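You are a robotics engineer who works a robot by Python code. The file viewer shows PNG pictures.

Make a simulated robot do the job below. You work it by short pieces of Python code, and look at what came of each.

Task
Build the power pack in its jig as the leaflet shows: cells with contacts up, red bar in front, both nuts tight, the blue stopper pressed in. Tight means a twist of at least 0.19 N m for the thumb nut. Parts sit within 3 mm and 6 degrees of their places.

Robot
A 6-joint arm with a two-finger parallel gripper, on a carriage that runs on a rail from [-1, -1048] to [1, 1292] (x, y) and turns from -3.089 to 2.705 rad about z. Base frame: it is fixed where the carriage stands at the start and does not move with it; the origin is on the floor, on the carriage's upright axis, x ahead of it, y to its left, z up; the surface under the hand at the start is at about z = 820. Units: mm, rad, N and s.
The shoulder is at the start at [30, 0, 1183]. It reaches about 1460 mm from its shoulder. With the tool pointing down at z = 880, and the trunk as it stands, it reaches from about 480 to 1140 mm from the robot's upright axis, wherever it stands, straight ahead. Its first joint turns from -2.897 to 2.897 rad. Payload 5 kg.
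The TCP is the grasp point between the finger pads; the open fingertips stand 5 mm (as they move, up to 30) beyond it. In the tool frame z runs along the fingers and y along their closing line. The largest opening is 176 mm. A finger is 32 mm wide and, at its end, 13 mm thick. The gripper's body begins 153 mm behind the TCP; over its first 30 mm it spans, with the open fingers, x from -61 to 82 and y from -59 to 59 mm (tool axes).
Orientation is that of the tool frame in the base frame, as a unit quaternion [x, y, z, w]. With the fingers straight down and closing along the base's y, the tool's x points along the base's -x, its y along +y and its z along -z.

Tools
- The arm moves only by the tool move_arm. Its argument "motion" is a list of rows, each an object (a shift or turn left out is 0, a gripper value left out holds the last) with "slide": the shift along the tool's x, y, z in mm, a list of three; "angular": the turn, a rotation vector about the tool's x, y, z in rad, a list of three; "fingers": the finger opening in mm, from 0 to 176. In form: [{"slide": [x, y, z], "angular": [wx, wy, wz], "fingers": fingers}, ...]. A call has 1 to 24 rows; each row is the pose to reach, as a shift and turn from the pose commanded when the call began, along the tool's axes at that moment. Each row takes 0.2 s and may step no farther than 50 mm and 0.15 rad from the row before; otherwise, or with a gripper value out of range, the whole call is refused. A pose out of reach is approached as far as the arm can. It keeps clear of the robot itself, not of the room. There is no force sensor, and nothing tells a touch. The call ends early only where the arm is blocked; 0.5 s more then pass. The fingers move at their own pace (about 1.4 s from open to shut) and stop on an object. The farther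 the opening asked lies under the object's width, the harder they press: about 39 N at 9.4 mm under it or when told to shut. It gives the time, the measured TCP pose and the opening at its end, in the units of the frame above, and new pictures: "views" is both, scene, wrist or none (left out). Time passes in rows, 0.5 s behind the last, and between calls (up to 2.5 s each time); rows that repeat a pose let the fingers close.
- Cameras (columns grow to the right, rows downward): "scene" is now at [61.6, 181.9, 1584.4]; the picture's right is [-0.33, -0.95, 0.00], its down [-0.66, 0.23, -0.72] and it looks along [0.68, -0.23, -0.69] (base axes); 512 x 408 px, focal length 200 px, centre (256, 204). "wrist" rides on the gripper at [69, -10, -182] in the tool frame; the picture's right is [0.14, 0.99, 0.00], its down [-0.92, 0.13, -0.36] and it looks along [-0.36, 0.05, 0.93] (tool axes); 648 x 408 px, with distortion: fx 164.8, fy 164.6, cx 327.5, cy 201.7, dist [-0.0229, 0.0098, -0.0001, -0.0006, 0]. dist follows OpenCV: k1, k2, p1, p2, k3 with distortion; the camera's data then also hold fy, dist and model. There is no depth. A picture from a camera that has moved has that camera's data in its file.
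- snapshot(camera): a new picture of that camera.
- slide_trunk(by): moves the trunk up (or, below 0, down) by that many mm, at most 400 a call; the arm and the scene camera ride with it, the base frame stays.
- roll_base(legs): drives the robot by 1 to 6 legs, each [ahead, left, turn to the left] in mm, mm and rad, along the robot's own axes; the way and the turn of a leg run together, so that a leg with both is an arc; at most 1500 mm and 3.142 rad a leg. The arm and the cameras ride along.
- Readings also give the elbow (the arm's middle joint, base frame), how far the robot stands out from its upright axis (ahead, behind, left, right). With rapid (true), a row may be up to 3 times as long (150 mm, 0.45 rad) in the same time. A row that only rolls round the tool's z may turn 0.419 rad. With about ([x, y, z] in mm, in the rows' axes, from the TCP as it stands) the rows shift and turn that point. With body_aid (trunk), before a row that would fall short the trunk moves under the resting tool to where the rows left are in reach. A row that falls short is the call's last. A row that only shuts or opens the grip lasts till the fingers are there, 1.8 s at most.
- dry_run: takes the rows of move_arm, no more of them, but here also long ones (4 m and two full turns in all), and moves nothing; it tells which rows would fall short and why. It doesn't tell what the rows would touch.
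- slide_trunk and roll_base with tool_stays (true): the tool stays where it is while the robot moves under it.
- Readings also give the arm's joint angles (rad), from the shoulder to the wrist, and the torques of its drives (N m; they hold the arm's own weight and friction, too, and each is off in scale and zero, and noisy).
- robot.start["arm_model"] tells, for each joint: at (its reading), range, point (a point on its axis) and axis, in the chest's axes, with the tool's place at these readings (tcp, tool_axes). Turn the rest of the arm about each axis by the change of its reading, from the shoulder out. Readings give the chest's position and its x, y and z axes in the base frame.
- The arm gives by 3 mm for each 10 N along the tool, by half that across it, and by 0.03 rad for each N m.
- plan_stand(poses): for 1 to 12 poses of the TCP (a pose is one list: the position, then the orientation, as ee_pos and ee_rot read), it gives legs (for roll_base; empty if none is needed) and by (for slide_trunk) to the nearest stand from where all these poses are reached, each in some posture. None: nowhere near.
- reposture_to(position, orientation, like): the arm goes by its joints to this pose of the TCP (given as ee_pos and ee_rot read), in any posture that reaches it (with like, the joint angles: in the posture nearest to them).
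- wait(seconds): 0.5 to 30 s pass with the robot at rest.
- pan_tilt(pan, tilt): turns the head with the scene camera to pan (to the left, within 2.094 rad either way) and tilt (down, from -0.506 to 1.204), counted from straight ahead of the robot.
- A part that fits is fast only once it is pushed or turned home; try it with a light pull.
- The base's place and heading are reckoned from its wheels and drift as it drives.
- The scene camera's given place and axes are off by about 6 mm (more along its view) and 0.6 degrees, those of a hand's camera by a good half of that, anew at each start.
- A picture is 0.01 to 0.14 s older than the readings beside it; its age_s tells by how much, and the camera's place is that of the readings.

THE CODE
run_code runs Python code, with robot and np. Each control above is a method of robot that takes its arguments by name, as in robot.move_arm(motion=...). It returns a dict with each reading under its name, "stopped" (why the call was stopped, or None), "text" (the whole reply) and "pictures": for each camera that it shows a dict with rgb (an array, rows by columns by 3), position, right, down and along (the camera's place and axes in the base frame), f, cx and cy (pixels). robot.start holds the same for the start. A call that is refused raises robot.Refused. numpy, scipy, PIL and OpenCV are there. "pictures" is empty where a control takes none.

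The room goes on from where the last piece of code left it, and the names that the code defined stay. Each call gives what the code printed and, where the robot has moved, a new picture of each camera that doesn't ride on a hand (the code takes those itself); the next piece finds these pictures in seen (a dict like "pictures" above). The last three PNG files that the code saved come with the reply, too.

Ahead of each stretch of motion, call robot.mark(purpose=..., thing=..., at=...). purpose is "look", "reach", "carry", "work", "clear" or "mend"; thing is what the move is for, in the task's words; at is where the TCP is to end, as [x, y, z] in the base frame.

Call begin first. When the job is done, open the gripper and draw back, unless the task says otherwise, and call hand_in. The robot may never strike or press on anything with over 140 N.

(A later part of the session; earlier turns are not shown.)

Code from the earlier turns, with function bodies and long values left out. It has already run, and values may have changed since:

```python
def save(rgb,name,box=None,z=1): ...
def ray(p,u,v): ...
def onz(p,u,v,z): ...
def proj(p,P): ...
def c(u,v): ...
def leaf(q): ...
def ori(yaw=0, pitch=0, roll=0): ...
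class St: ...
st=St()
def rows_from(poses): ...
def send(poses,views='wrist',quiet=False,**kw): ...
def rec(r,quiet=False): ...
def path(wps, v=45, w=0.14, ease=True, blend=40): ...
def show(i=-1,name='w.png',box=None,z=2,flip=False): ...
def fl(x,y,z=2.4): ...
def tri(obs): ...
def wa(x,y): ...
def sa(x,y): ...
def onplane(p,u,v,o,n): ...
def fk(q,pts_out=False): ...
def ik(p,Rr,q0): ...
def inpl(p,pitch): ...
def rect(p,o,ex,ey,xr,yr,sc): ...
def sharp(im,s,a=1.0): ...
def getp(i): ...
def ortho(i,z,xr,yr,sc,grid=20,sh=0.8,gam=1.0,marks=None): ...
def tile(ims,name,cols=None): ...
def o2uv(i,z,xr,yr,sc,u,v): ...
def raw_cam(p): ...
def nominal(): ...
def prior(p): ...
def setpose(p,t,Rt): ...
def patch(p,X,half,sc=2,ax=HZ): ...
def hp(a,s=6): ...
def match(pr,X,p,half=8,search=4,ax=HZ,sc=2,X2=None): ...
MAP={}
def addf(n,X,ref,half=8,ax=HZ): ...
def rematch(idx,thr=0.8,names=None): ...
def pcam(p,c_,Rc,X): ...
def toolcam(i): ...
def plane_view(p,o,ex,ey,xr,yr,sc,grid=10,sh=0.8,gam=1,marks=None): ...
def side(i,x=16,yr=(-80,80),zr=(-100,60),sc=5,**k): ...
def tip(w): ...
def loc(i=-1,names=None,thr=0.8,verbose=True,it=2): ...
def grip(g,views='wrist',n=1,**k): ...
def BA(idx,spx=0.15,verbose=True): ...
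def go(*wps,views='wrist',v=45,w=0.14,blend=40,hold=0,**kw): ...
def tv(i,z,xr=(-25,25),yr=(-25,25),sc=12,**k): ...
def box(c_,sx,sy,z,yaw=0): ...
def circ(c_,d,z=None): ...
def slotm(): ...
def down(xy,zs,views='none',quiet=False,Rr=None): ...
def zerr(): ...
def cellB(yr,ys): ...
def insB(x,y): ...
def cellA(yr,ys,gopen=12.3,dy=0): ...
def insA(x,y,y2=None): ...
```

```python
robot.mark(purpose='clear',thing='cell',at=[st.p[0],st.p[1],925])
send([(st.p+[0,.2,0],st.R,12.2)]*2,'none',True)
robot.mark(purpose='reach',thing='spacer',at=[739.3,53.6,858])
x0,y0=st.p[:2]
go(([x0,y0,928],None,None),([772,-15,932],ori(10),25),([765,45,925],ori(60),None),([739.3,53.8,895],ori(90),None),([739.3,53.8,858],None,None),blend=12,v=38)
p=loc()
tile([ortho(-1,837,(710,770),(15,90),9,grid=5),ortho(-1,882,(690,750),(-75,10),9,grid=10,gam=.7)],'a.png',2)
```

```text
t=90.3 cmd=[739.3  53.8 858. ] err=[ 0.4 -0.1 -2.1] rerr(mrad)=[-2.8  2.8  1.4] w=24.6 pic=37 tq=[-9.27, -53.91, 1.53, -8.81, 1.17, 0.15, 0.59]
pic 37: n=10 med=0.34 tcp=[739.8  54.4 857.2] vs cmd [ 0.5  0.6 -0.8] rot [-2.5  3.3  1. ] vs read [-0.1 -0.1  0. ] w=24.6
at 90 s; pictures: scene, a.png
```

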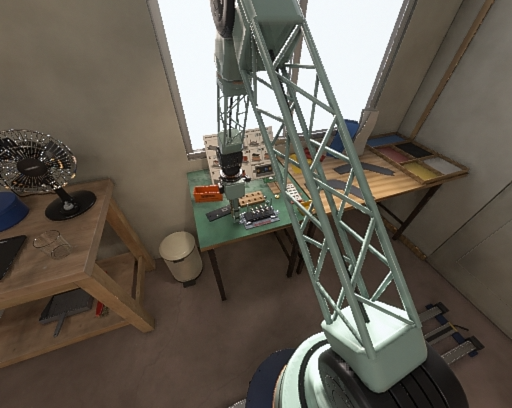

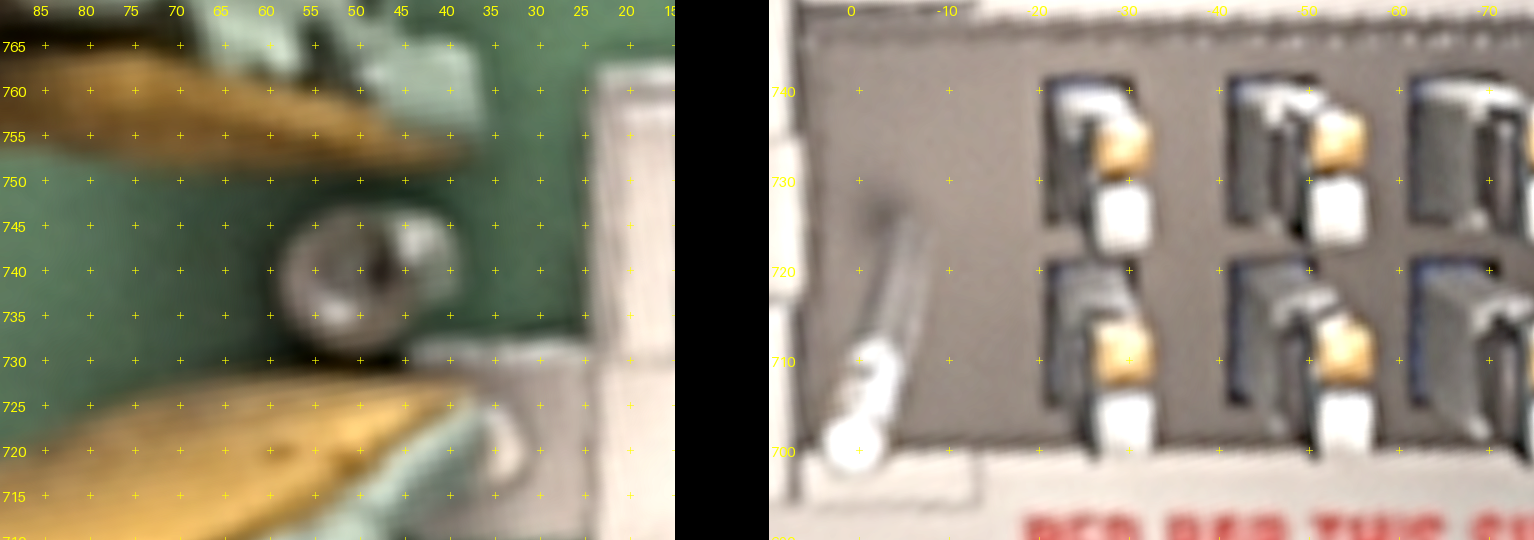

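```python
grip(8,views='none',quiet=True); print('held',st.r['width'])
MAP['sp1']['until']=37
robot.mark(purpose='carry',thing='spacer',at=[718.2,0,887])
go(([739.3,53.8,930],None,None),([730,35,988],None,None),([718.2,0,988],None,None),([718.2,0,979],None,None),blend=25,v=38,hold=2)
p=loc(); zt=837+p['tp'][2]-st.pics[37]['tp'][2]
tile([ortho(-1,zt,(700,740),(-30,20),14,grid=5,marks=[circ([718.2,-3.6,zt],15)]),ortho(-1,936,(700,740),(-30,20),14,grid=5,marks=[circ([718.2,-3.6,936],6),[[718.2,-3.6,936],[718.2,-3.6,850]]]),ortho(-1,882,(695,745),(-135,5),10,grid=10,gam=.7,marks=[[[718.2,-3.6,936],[718.2,-3.6,850]],[[718.2,-123.4,936],[718.2,-123.4,850]]])],'a.png',1)
```

```text
held 14.4
t=92.7 cmd=[718.2   0.  979. ] err=[-0.7  1.2 -1.3] rerr(mrad)=[-1.4  1.4  1.4] w=14.4 pic=38 tq=[-9.33, -48.51, 2.61, -11.71, 1.15, 0.33, 0.62]
pic 38: n=34 med=0.21 tcp=[717.8   0.5 979. ] vs cmd [-0.4  0.5 -0. ] rot [-1.5  1.8 -0.6] vs read [-0.1 -0.2 -0. ] w=14.4
at 93 s; pictures: scene, a.png
```

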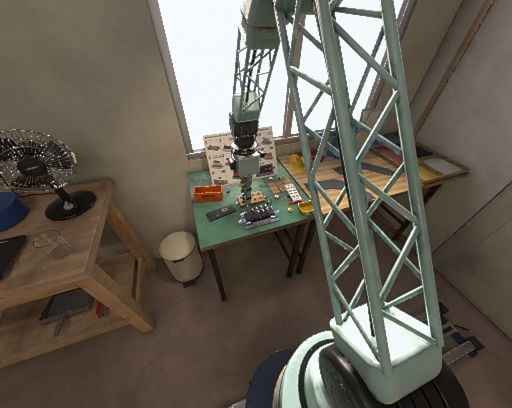

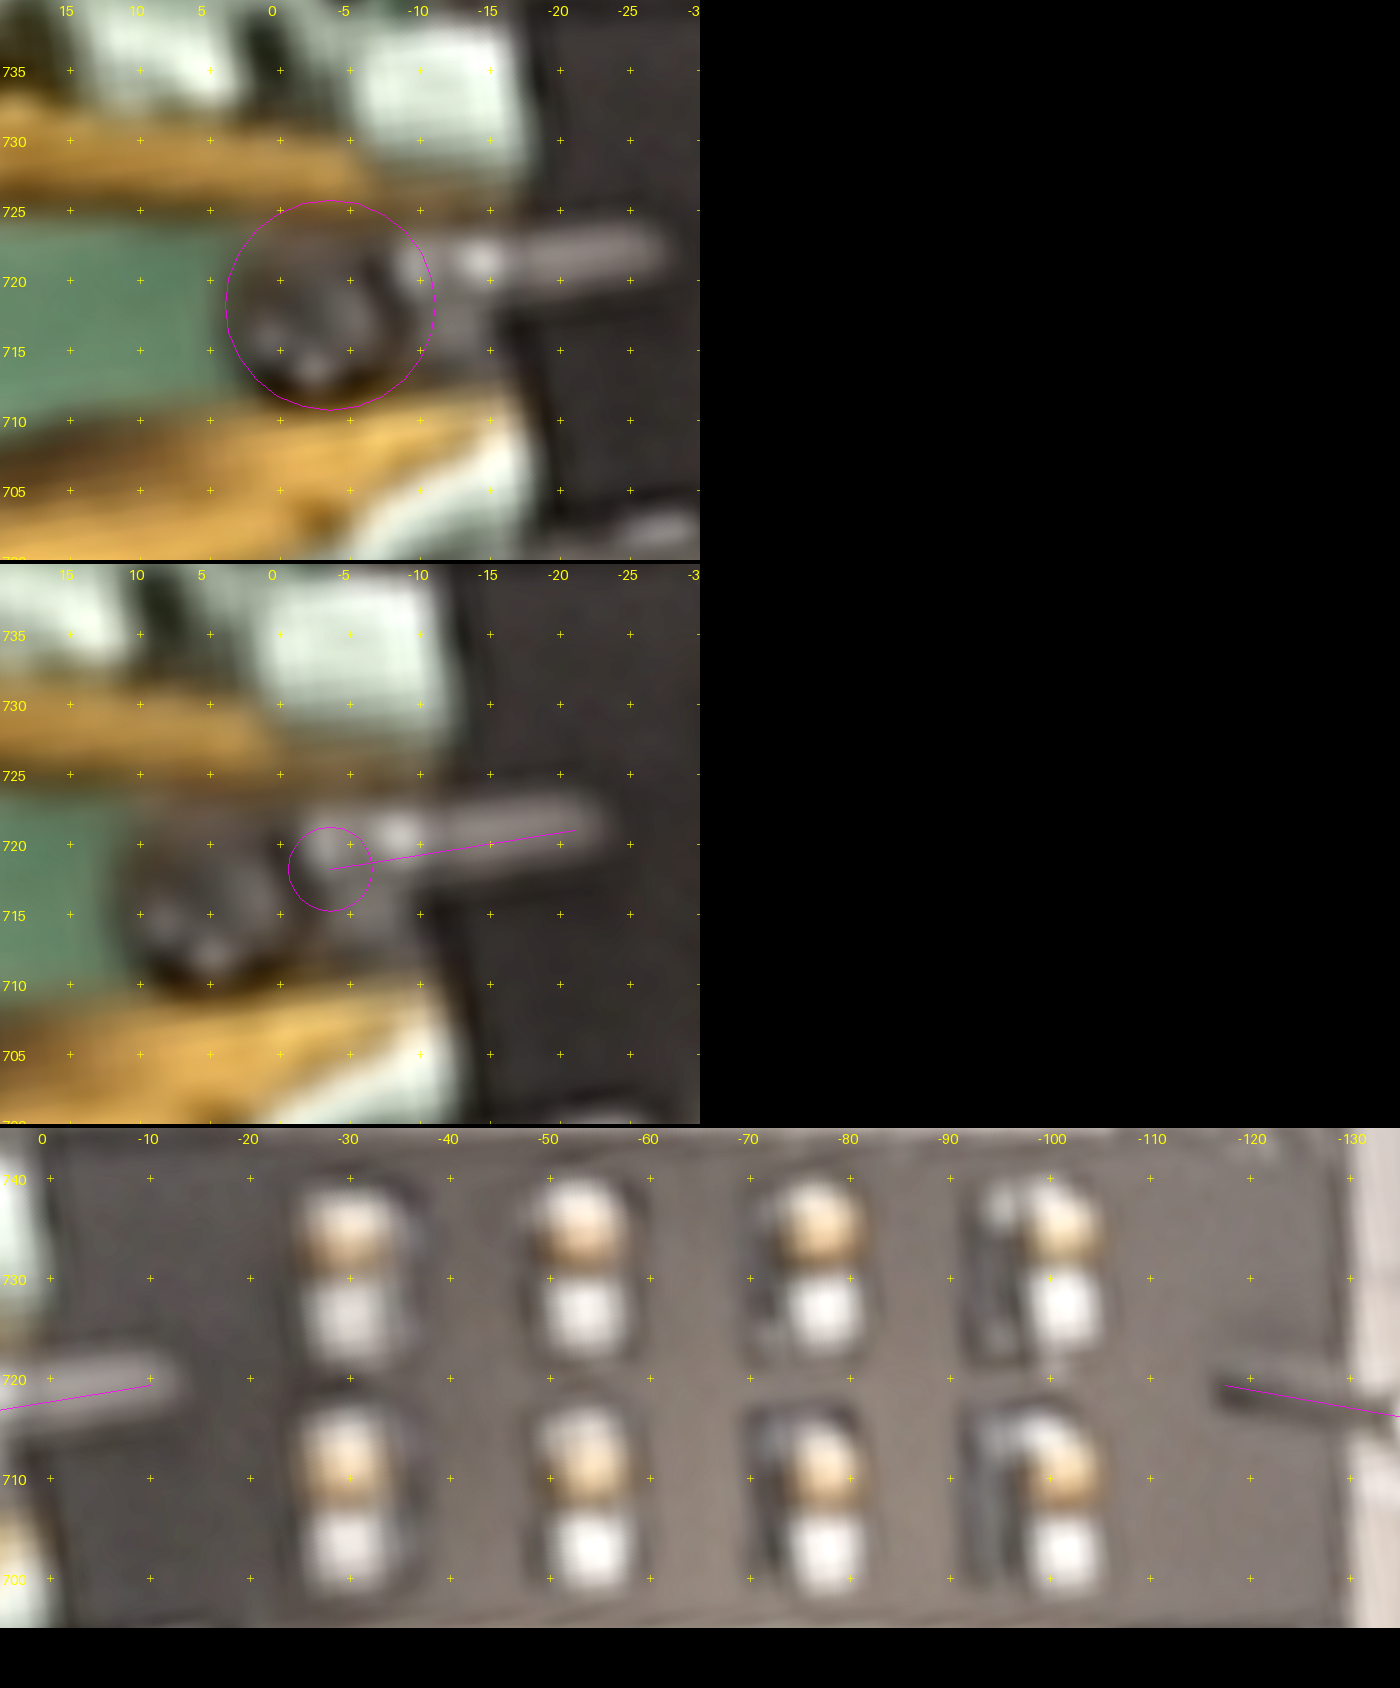

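```python
down((718.7,-0.5),(977.5,975,972,969.5,968.5))
if zerr()<2.5:
    go(([718.7,-0.5,887.5],None,None),v=18); p=loc()
    tile([ortho(-1,866,(695,745),(-45,25),14,grid=5,gam=.7)],'a.png')
```

```text
t=94.1 cmd=[718.7  -0.5 968.5] err=[0.2 0.8 1. ] rerr(mrad)=[-2.8  2.8  1.4] w=14.4 pic=None tq=[-8.77, -48.54, 2.3, -10.44, 1.31, 0.08, 0.53]
t=95.6 cmd=[718.7  -0.5 887.5] err=[ 0.3 -1.1  1.5] rerr(mrad)=[-1.4  1.4  1.4] w=14.4 pic=39 tq=[-9.69, -48.47, 0.84, -8.53, 1.5, 0.58, 0.5]
pic 39: n=21 med=0.33 tcp=[719.7  -0.5 889.1] vs cmd [ 1.  -0.   1.6] rot [-1.2  1.5 -0.2] vs read [ 0.   0.7 -0.1] w=14.4
at 96 s; pictures: scene, a.png
```

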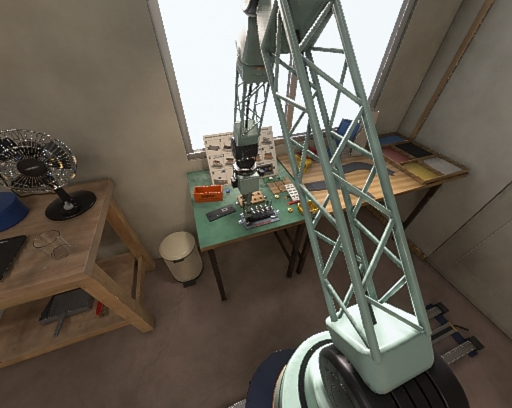

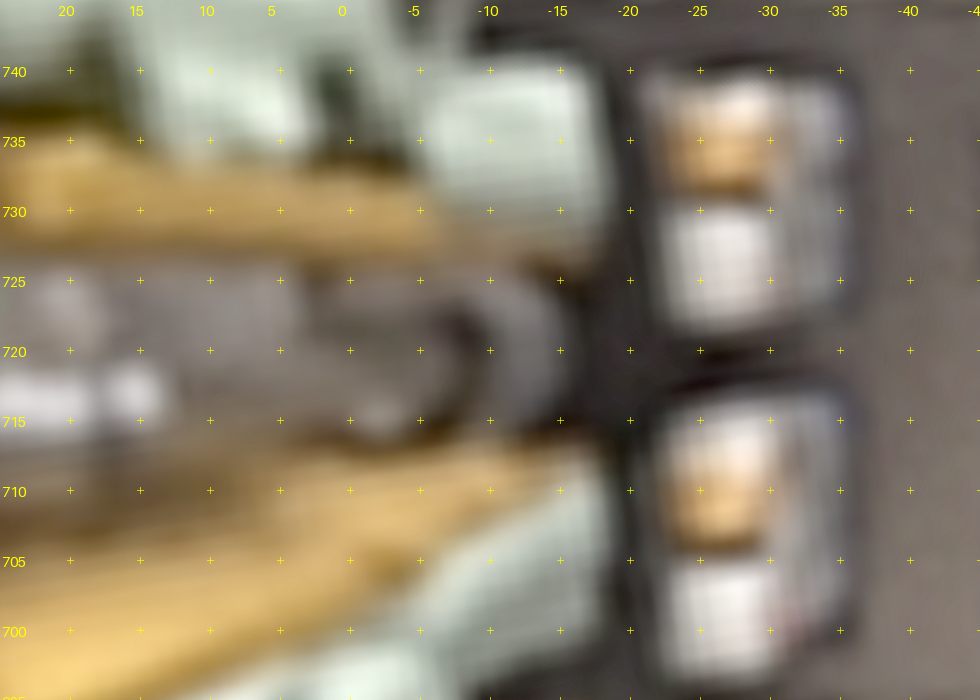

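```python
robot.mark(purpose='clear',thing='spacer',at=[718.7,-0.5,975])
grip(24,views='none',quiet=True)
robot.mark(purpose='reach',thing='spacer',at=[795.3,-143.7,856])
go(([718.7,-0.5,982],None,None),([770,-70,975],ori(65),None),([795,-143.7,915],ori(35),None),([795,-143.7,856],None,None),blend=14,v=42)
p=loc()
tile([ortho(-1,837,(760,835),(-180,-105),9,grid=5),ortho(-1,867,(690,750),(-40,20),9,grid=10,gam=.7)],'a.png',2)
```

```text
t=99.2 cmd=[ 795.  -143.7  856. ] err=[-1.2 -0.5 -2.1] rerr(mrad)=[ 0.1  6.3 -1.5] w=23.6 pic=40 tq=[-9.67, -58.43, 1.69, -11.72, 1.07, 0.18, 0.46]
pic 40: n=26 med=0.34 tcp=[ 793.2 -143.5  854. ] vs cmd [-1.8  0.2 -2. ] rot [1.3 5.8 0. ] vs read [-0.1  0.5  0. ] w=23.6
at 99 s; pictures: scene, a.png
```

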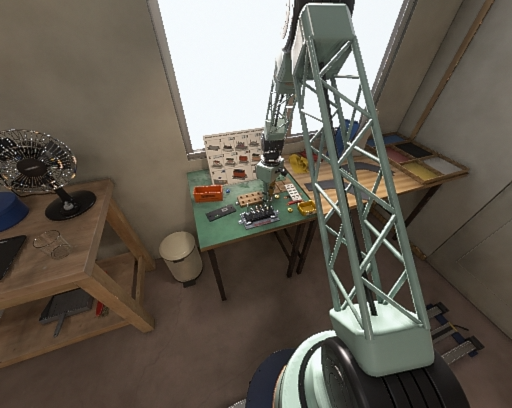

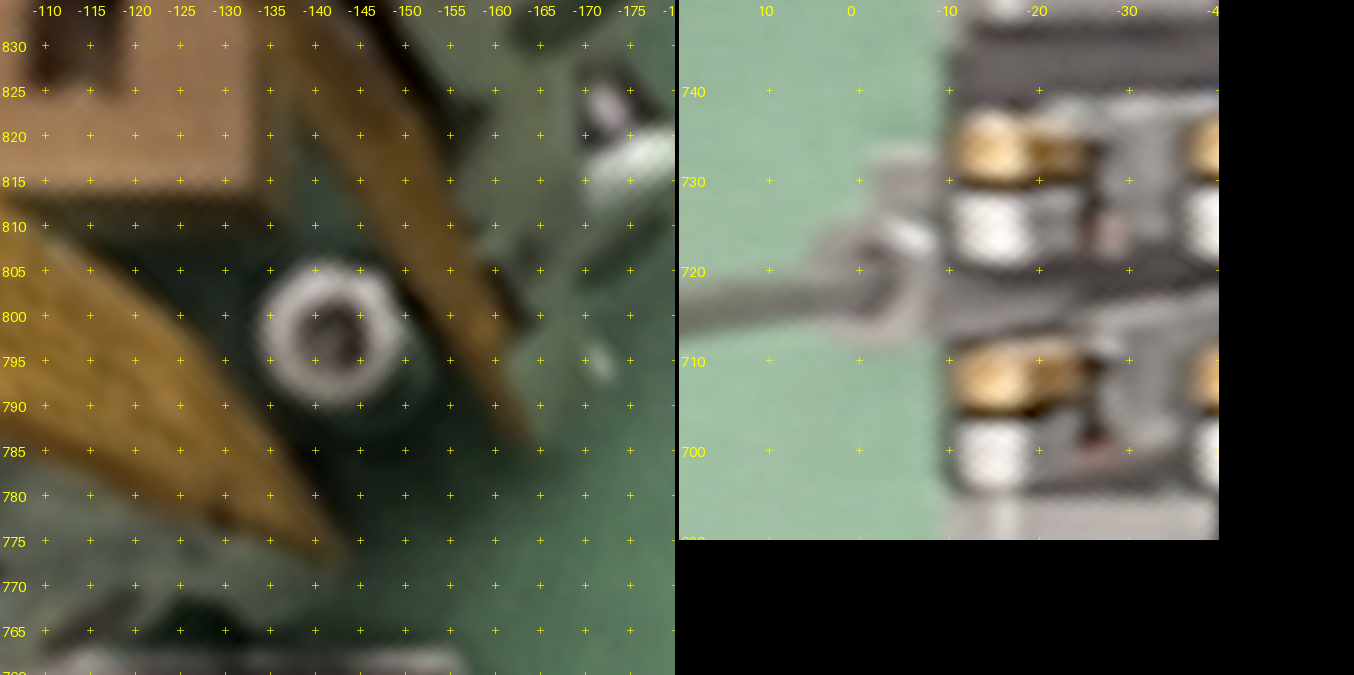

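```python
grip(8,quiet=True); print('held',st.r['width']); pg=loc()
MAP['sp2']['until']=40; ZB=851.5
robot.mark(purpose='carry',thing='spacer',at=[718.2,-127,887])
go(([795,-143.7,900],None,None),([760,-136,985],ori(70),None),([718.5,-127.2,986],ori(90),None),([718.5,-127.2,977],None,None),blend=20,v=38,hold=2)
p=loc(); zt=837+p['tp'][2]-pg['tp'][2]
tile([ortho(-1,zt,(700,740),(-150,-100),14,grid=5,marks=[circ([718.3,-123.4,zt],15)]),ortho(-1,936,(700,740),(-150,-100),14,grid=5,marks=[circ([718.3,-123.4,936],6),[[718.3,-123.4,936],[718.3,-123.4,850]]]),tv(38,20,sc=12),tv(-1,20,sc=12)],'a.png',2)
```

```text
held 14.8
pic 41: n=25 med=0.24 tcp=[ 793.2 -143.3  854.3] vs cmd [-1.8  0.4 -1.7] rot [-0.2  0.1  0.5] vs read [-0.1  0.2 -0.3] w=14.8
t=102.2 cmd=[ 718.5 -127.2  977. ] err=[-0.4  0.1 -0.3] rerr(mrad)=[ 2.8  2.8 -5.7] w=14.8 pic=42 tq=[-8.3, -49.72, 1.77, -11.23, 1.19, 0.27, 0.46]
pic 42: n=25 med=0.17 tcp=[ 718.4 -127.3  976.9] vs cmd [-0.1 -0.1 -0.1] rot [ 3.4  2.9 -4.6] vs read [ 0.1 -0.1  0.1] w=14.8
at 102 s; pictures: scene, a.png
```

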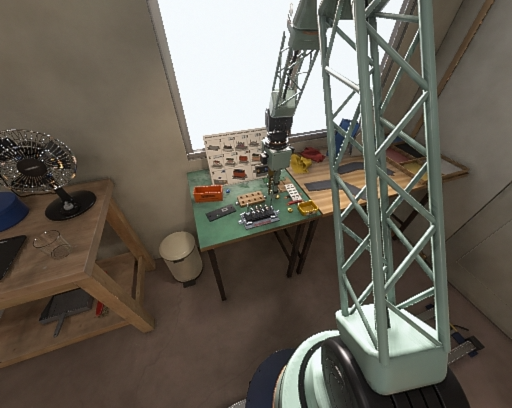

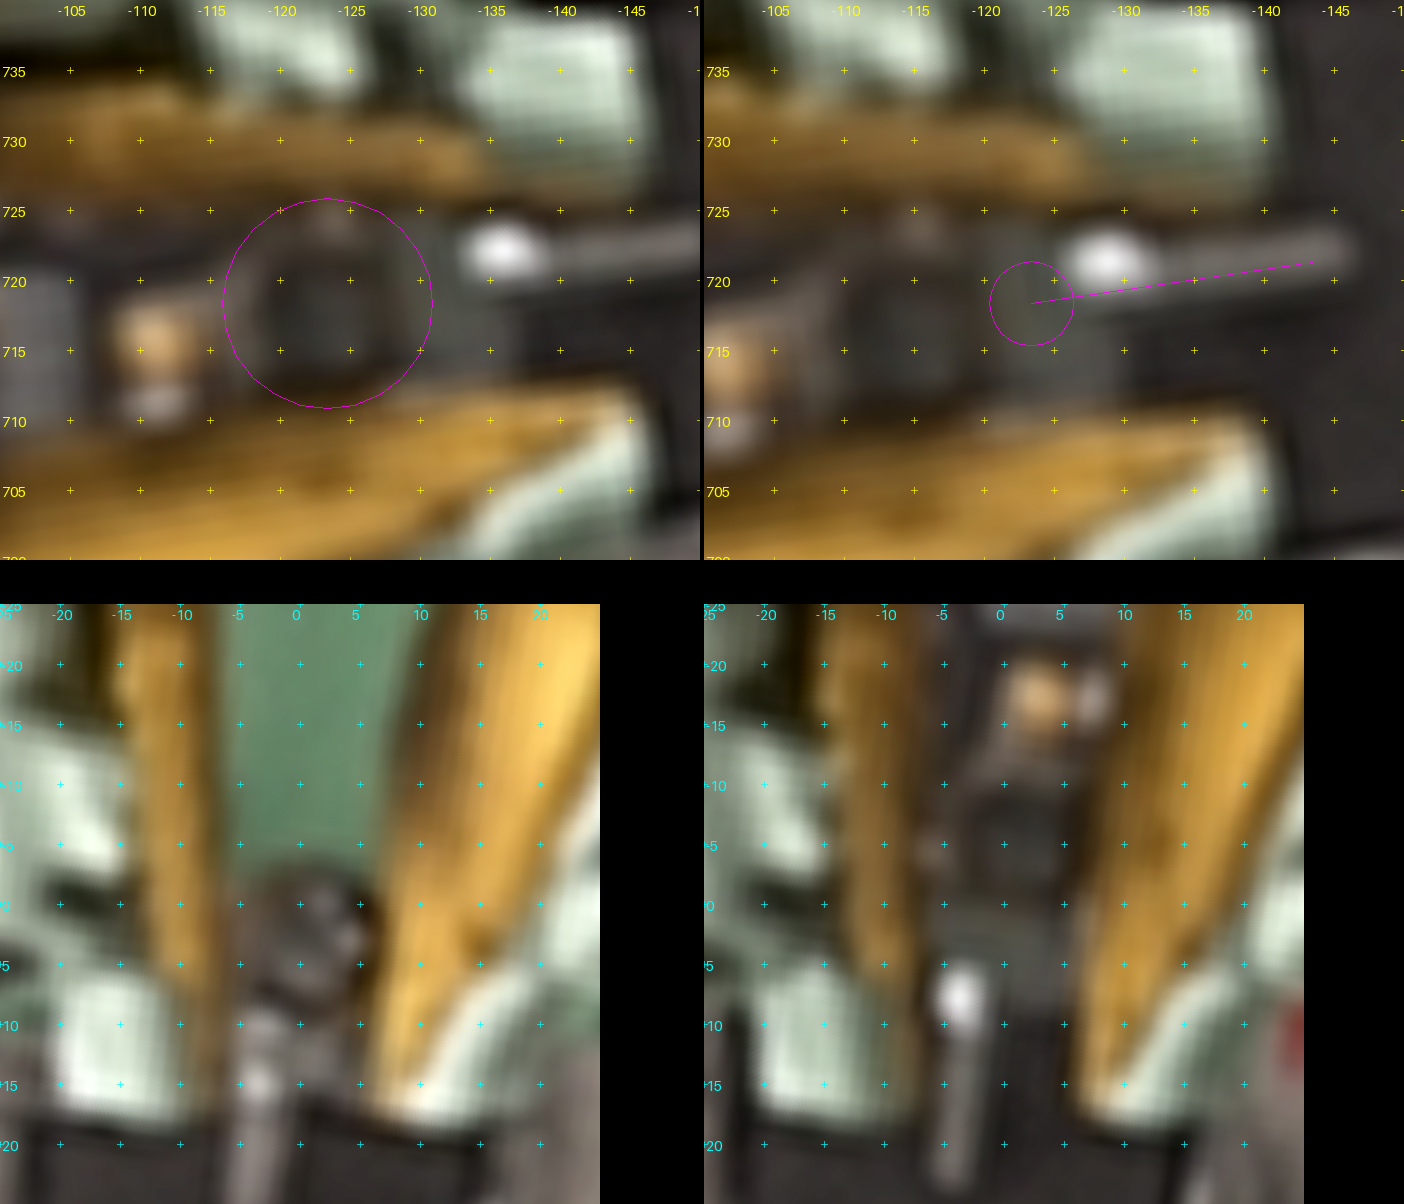

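```python
down((718.6,-127.2),(975,972,969,966.5,965.5))
if zerr()<2.5:
    go(([718.4,-127.2,886],None,None),v=18); p=loc()
    tile([ortho(-1,868.5,(695,745),(-160,-90),12,grid=5,gam=.7)],'a.png')
tile([ortho(i,840,(735,915),(-365,-235),5,grid=10,gam=1.3) for i in (0,-1)],'b.png')
```

```text
t=103.5 cmd=[ 718.6 -127.2  965.5] err=[ 0.2 -0.2  0.6] rerr(mrad)=[-0.  -2.8  5.7] w=14.8 pic=None tq=[-10.38, -50.07, 1.42, -11.37, 1.38, -0.06, 0.31]
t=105.1 cmd=[ 718.4 -127.2  886. ] err=[-0.3  0.6  0.1] rerr(mrad)=[-0.  -2.8  5.7] w=14.8 pic=43 tq=[-8.83, -52.17, 1.49, -9.85, 1.31, 0.07, 0.52]
pic 43: n=16 med=0.28 tcp=[ 718.8 -126.5  886.3] vs cmd [0.4 0.7 0.3] rot [ 0.8 -2.5  4.4] vs read [ 0.4 -0.3  0.2] w=14.8
at 105 s; pictures: scene, a.png, b.png
```

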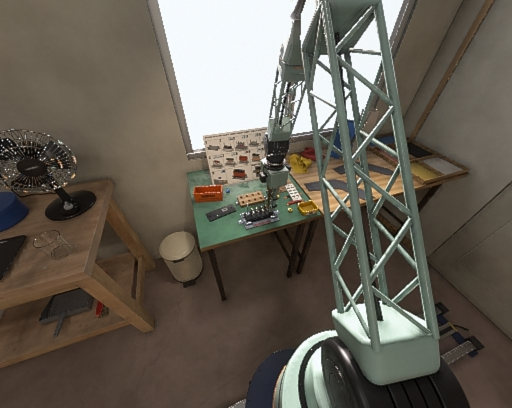

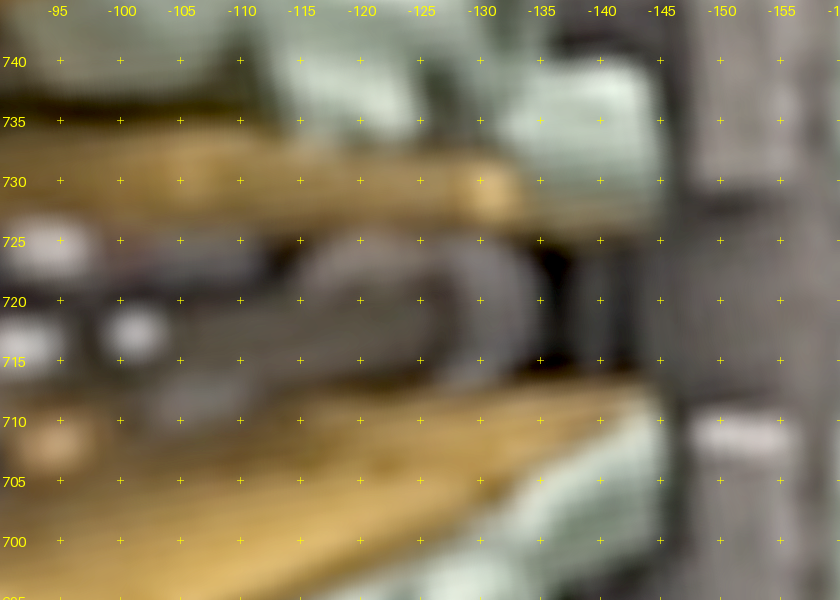

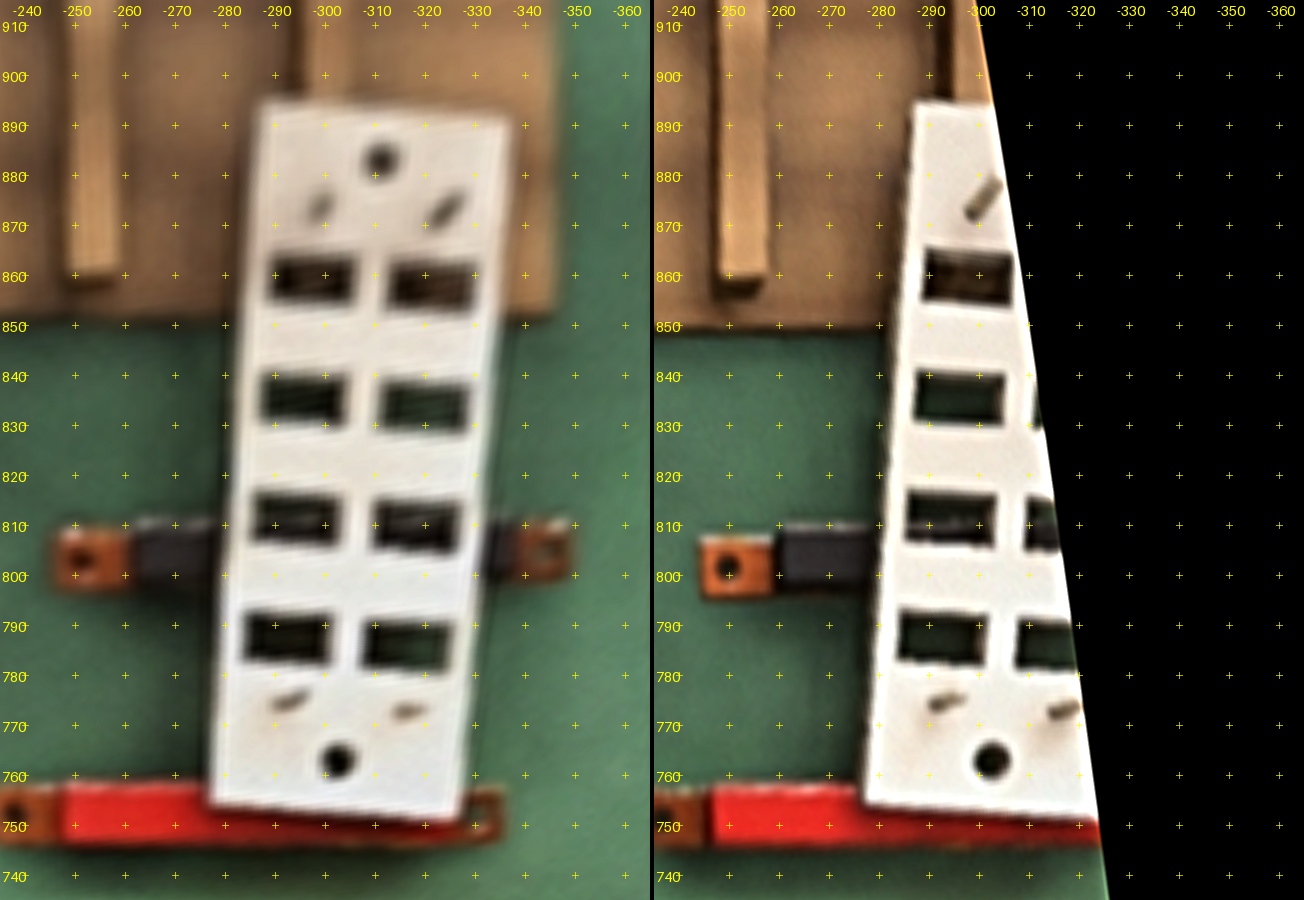

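```python
robot.mark(purpose='clear',thing='spacer',at=[718.4,-165,910])
grip(25,views='none',quiet=True)
robot.mark(purpose='reach',thing='white plate',at=[834,-307.6,859])
go(([718.4,-133,898],None,None),([718.4,-175,915],None,None),([833.8,-307.6,915],ori(-4.05),66),blend=14,v=42,hold=1)
p=loc()
tile([ortho(-1,840,(735,915),(-375,-235),6,grid=10,gam=1.3),ortho(-1,868.5,(690,750),(-140,15),5,grid=10)],'b.png')
```

```text
t=109.8 cmd=[ 833.8 -307.6  915. ] err=[-0.4 -1.4  0.4] rerr(mrad)=[0.1 2.  0.6] w=65.7 pic=44 tq=[-9.17, -62.5, 1.76, -14.99, 1.1, 0.22, 0.55]
pic 44: n=27 med=0.31 tcp=[ 832.6 -308.   915.7] vs cmd [-1.2 -0.4  0.7] rot [2.2 1.7 0.6] vs read [-0.3  0.5  0.2] w=65.7
at 110 s; pictures: scene, b.png
```

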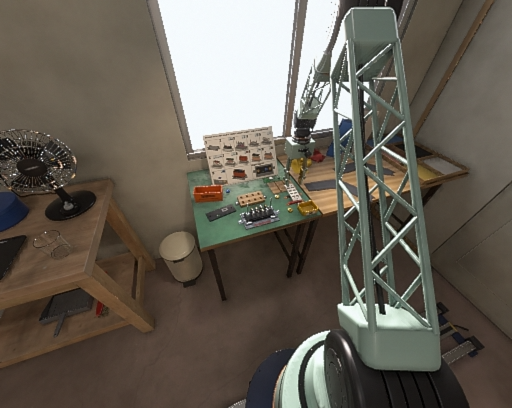

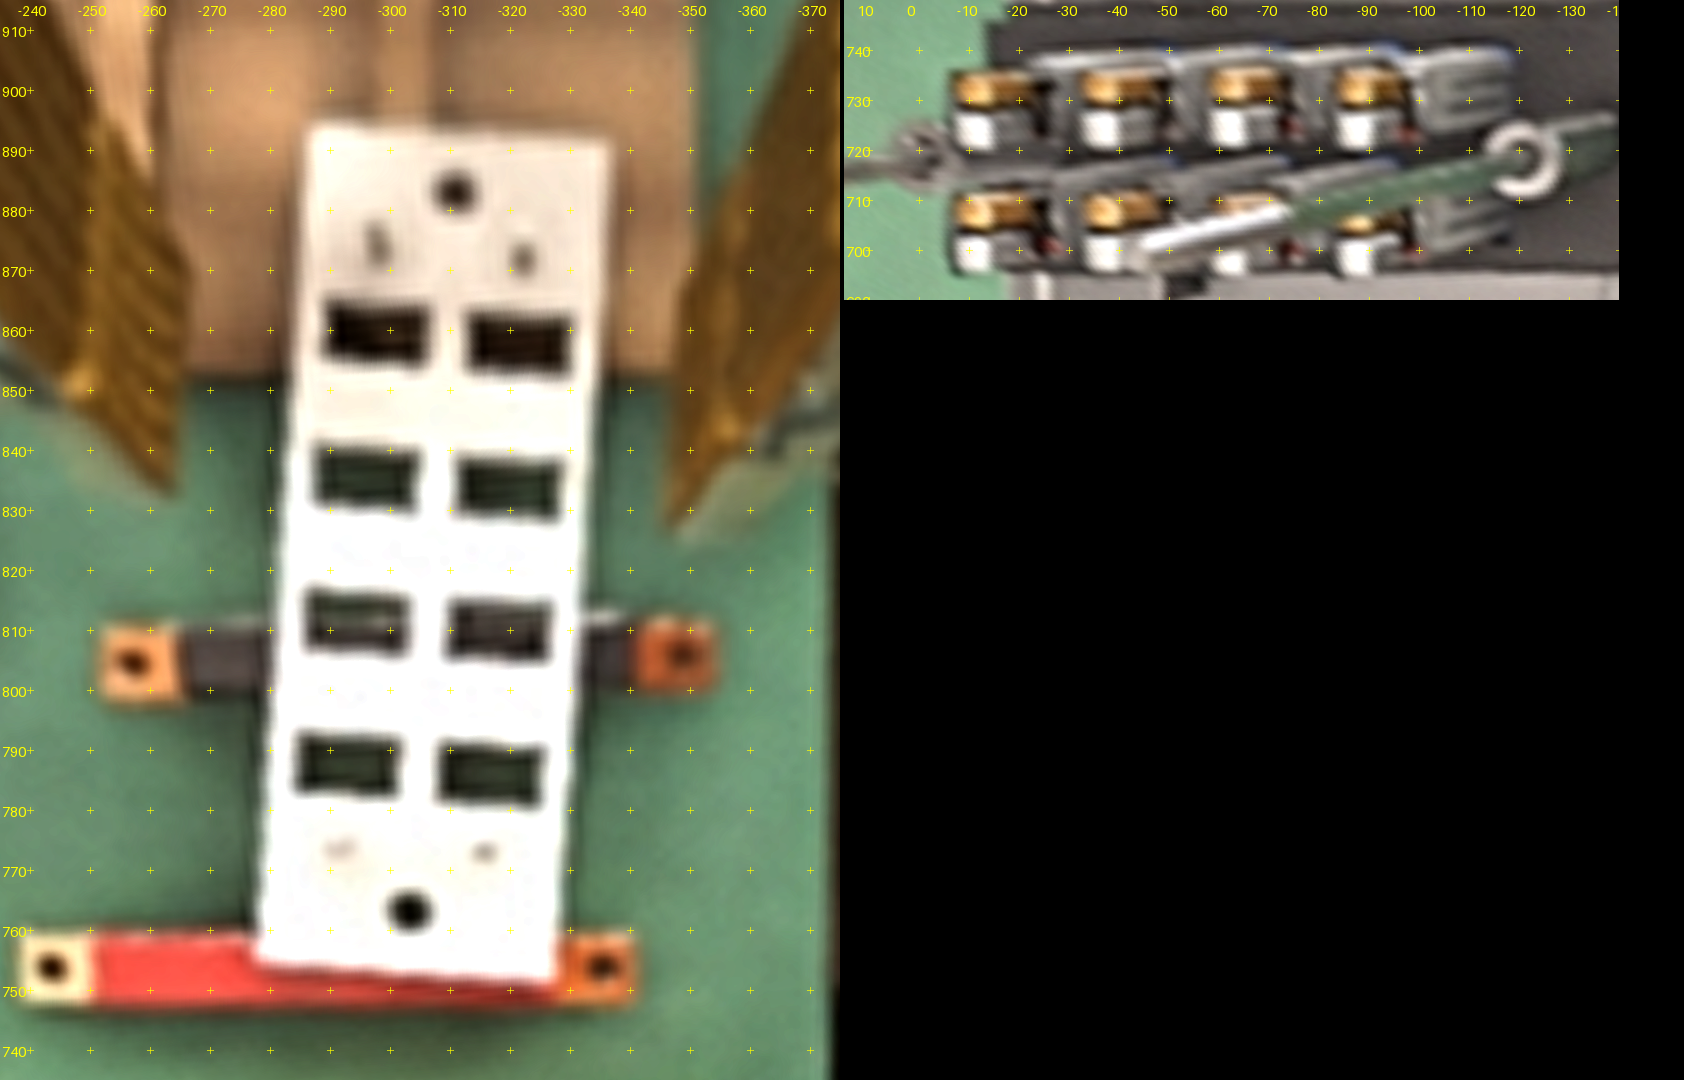

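```python
go(([835.8,-307.9,859],ori(-3.7),None),v=25,views='none')
grip(42,quiet=True); print('held',st.r['width']); pg=loc()
for n in ('whF','wh1','wh2','wh3','whN'): MAP[n]['until']=44
tile([ortho(-1,840,(745,905),(-345,-265),6,grid=10,gam=1.3)],'b.png')
robot.mark(purpose='carry',thing='white plate',at=[718.4,-51,890])
go(([835.8,-307.9,905],None,None),([800,-220,985],ori(28),None),([718.4,-51,982],ori(90),None),([718.4,-51,967],None,None),blend=22,v=42,hold=2)
p=loc(); zt=840.2+p['tp'][2]-pg['tp'][2]
RODS=np.array([[718.5,-3.5],[718.4,-123.4]])
tile([ortho(-1,zt,(685,750),(-145,20),9,grid=5,gam=1.3,marks=[circ([*r_,zt],8) for r_ in RODS])],'a.png')
```

```text
t=111.0 cmd=[ 835.8 -307.9  859. ] err=[-1.4 -0.1  2.1] rerr(mrad)=[ 2.1  1.9 -3.5] w=65.7 pic=None tq=[-8.75, -63.22, 1.9, -12.71, 1.31, 0.23, 0.44]
held 50.1
pic 45: n=22 med=0.50 tcp=[ 834.  -308.2  860.2] vs cmd [-1.8 -0.3  1.2] rot [ 1.5 -0.2 -3.9] vs read [-0.1 -0.3 -1.3] w=50.1
t=115.4 cmd=[718.4 -51.  967. ] err=[-0.7  0.   0. ] rerr(mrad)=[-1.4 -1.4  0. ] w=50.1 pic=46 tq=[-8.95, -49.07, 1.84, -10.81, 1.26, 0.23, 0.64]
pic 46: n=27 med=0.14 tcp=[718.  -50.9 966.3] vs cmd [-0.4  0.1 -0.7] rot [-0.7  0.7  0.4] vs read [ 0.3 -0.1 -0.5] w=50.1
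at 115 s; pictures: scene, b.png, a.png
```

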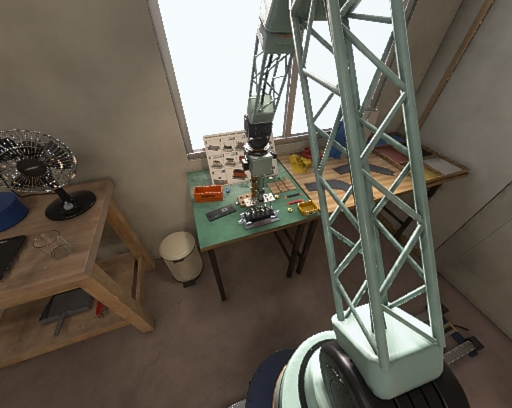

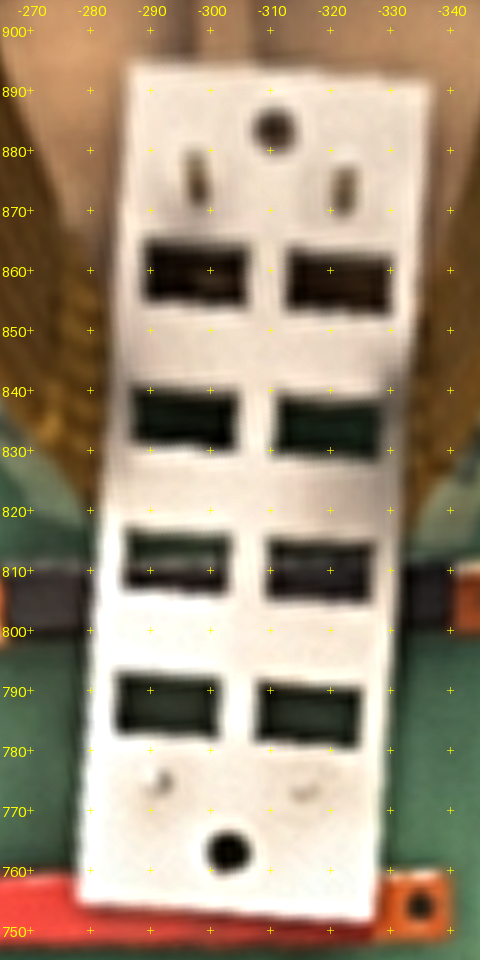

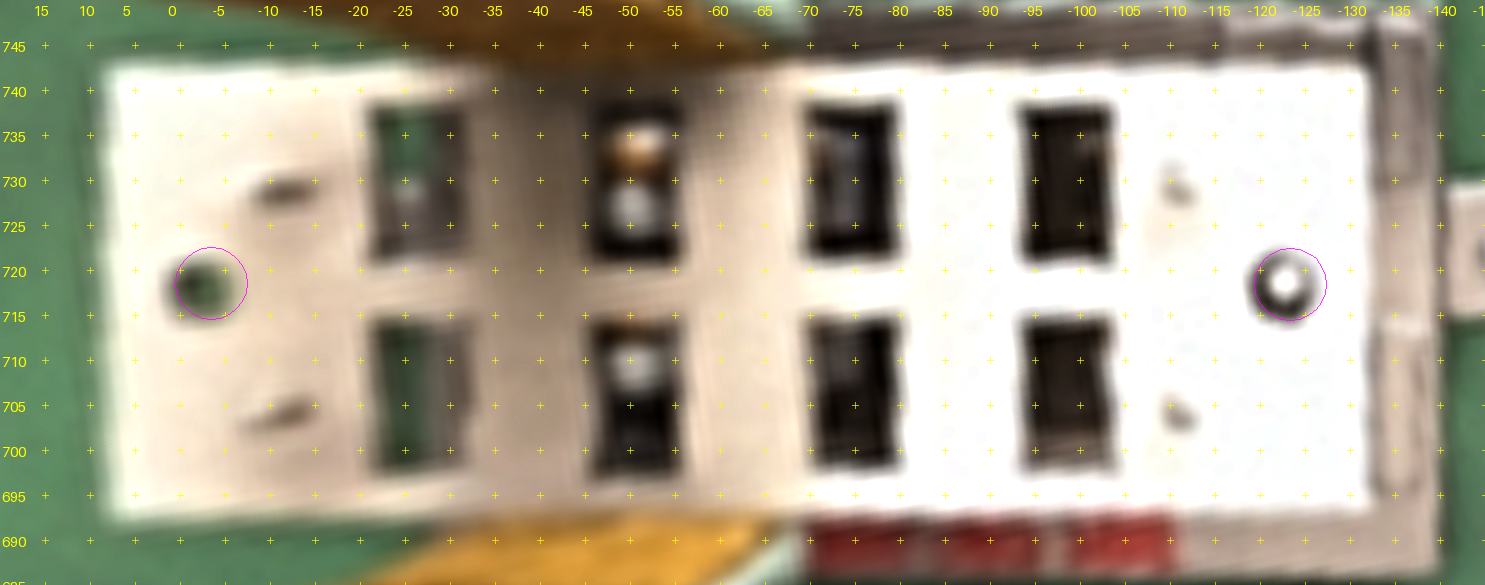

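```python
down((718.7,-51.9),(965,962,959,956.5,955.5))
if zerr()<2.5:
    go(([718.6,-51.9,909],None,None),v=16); p=loc(); zt=840.2+p['tp'][2]-pg['tp'][2]
    tile([ortho(-1,zt,(685,750),(-145,20),9,grid=5,gam=1.0,marks=[circ([*r_,zt],8) for r_ in RODS])],'a.png')
```

```text
t=116.9 cmd=[718.7 -51.9 955.5] err=[-1.5  0.5 -0.3] rerr(mrad)=[-1.4  1.4 -1.4] w=50.1 pic=None tq=[-9.29, -49.94, 2.33, -10.95, 1.13, 0.29, 0.53]
t=118.1 cmd=[718.6 -51.9 909. ] err=[ 0.2 -0.8 -0.1] rerr(mrad)=[-1.4  1.4 -1.4] w=50.1 pic=47 tq=[-8.47, -54.38, 1.93, -9.96, 1.16, -0.01, 0.61]
pic 47: n=26 med=0.10 tcp=[719.5 -52.  908.1] vs cmd [ 0.9 -0.1 -0.9] rot [-1.1  1.3 -0.8] vs read [ 0.4  0.4 -0.2] w=50.1
at 118 s; pictures: scene, a.png
```

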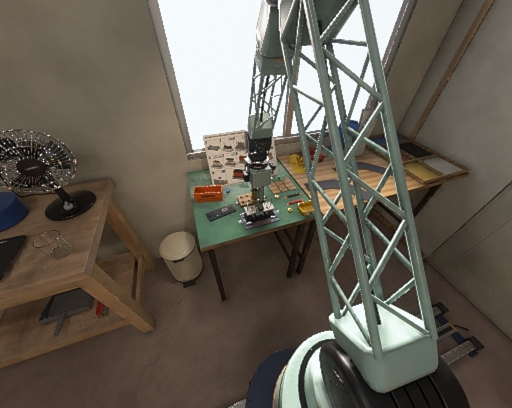

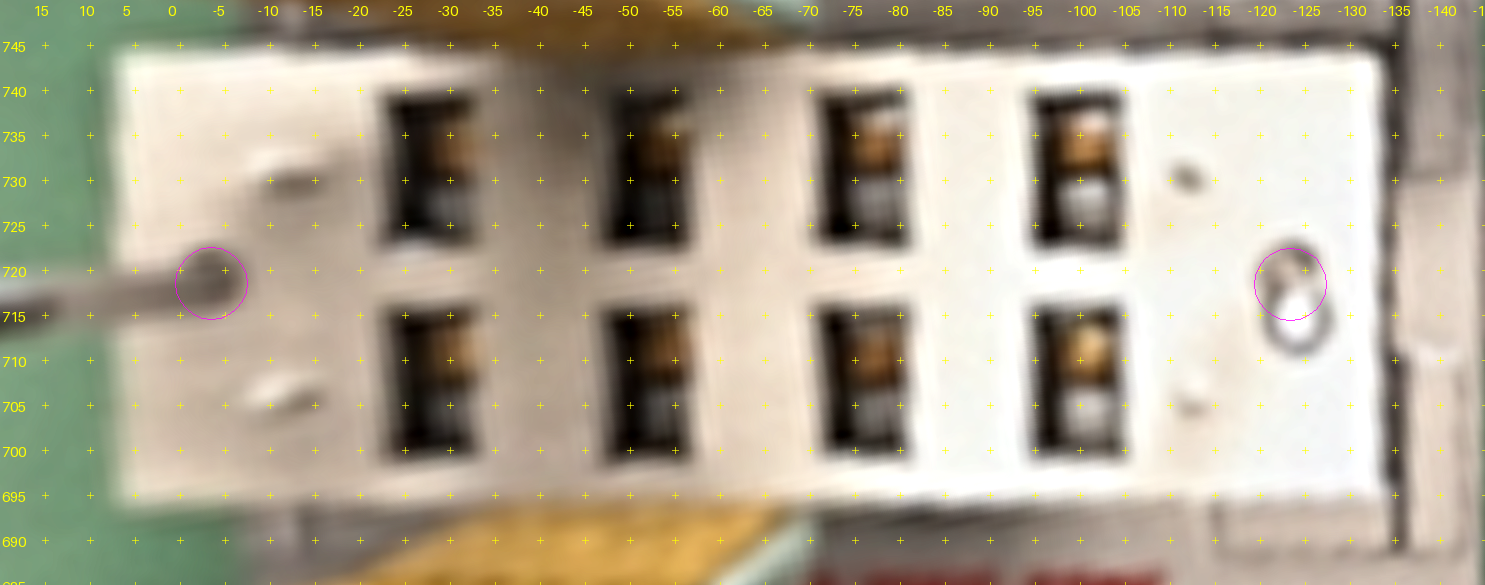

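```python
down((718.0,-51.8),(907.5,905.5,903.5,902))
if zerr()<2.2:
    down((718.1,-51.8),(900,897.5,895.5,895),'wrist')
    p=loc(); zt=840.2+p['tp'][2]-pg['tp'][2]; print(zt)
    tile([ortho(-1,zt,(685,750),(-145,20),9,grid=5,gam=1.0,marks=[circ([*r_,zt],8) for r_ in RODS])],'a.png')
```

```text
t=119.2 cmd=[718.  -51.8 902. ] err=[-0.3  0.1 -1.3] rerr(mrad)=[-1.4  1.4 -1.4] w=50.1 pic=None tq=[-8.9, -53.22, 2.47, -10.65, 1.05, 0.3, 0.61]
t=120.4 cmd=[718.1 -51.8 895. ] err=[ 0.9 -0.4  2.4] rerr(mrad)=[-7.1  1.4 -2.8] w=50.1 pic=48 tq=[-8.43, -48.37, 1.8, -8.24, 1.41, 0.19, 0.41]
pic 48: n=22 med=0.12 tcp=[719.1 -52.2 896.7] vs cmd [ 1.  -0.4  1.7] rot [-8.9  1.6 -1.9] vs read [-0.7 -0.4 -0.3] w=50.1
876.6687468154994
at 120 s; pictures: scene, a.png
```

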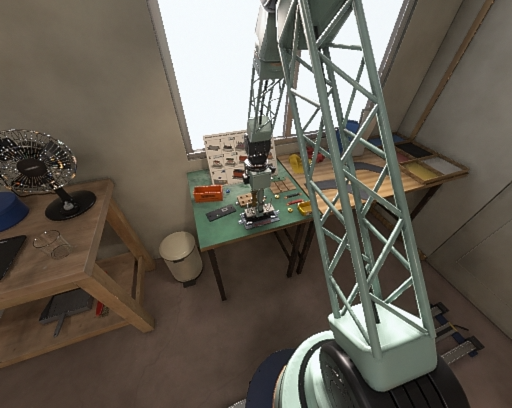

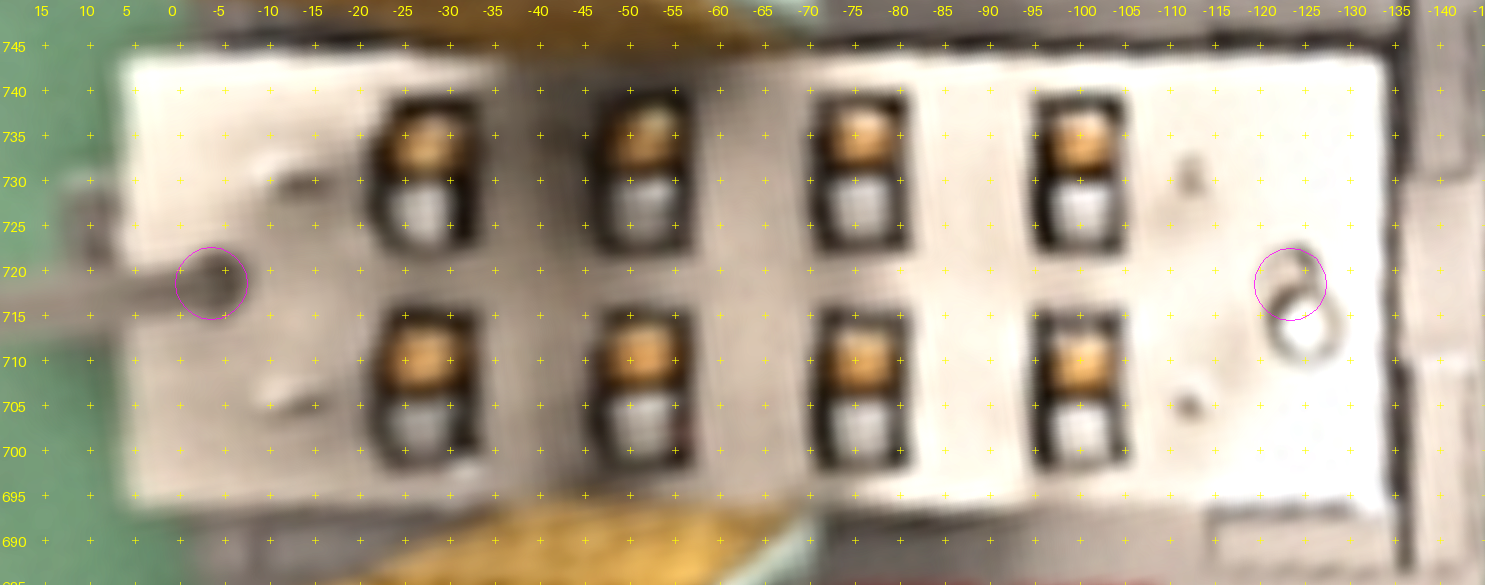

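```python
robot.mark(purpose='clear',thing='white plate',at=[718.1,-52,935])
grip(62,views='none',quiet=True)
robot.mark(purpose='reach',thing='red bar',at=[753.5,-287.5,858])
go(([718.1,-51.8,938],None,None),([720,-165,938],None,None),([753.5,-287.5,895],None,28),blend=16,v=42,hold=1)
p=loc()
tile([ortho(-1,822,(735,825),(-365,-225),7,grid=10),ortho(-1,834,(735,825),(-365,-225),7,grid=10)],'b.png',1)
tile([ortho(-1,876.5,(685,750),(-145,20),8,grid=10)],'a.png',1)
```

```text
t=123.6 cmd=[ 753.5 -287.5  895. ] err=[ 1.1 -1.6  0.7] rerr(mrad)=[ 1.4  1.4 -2.8] w=28.2 pic=49 tq=[-9.06, -57.75, 1.45, -12.16, 1.38, 0.29, 0.59]
pic 49: n=7 med=0.32 tcp=[ 754.9 -288.1  896. ] vs cmd [ 1.4 -0.6  1. ] rot [ 2.3  1.7 -0.6] vs read [-0.2  0.8  0.2] w=28.2
at 124 s; pictures: scene, b.png, a.png
```

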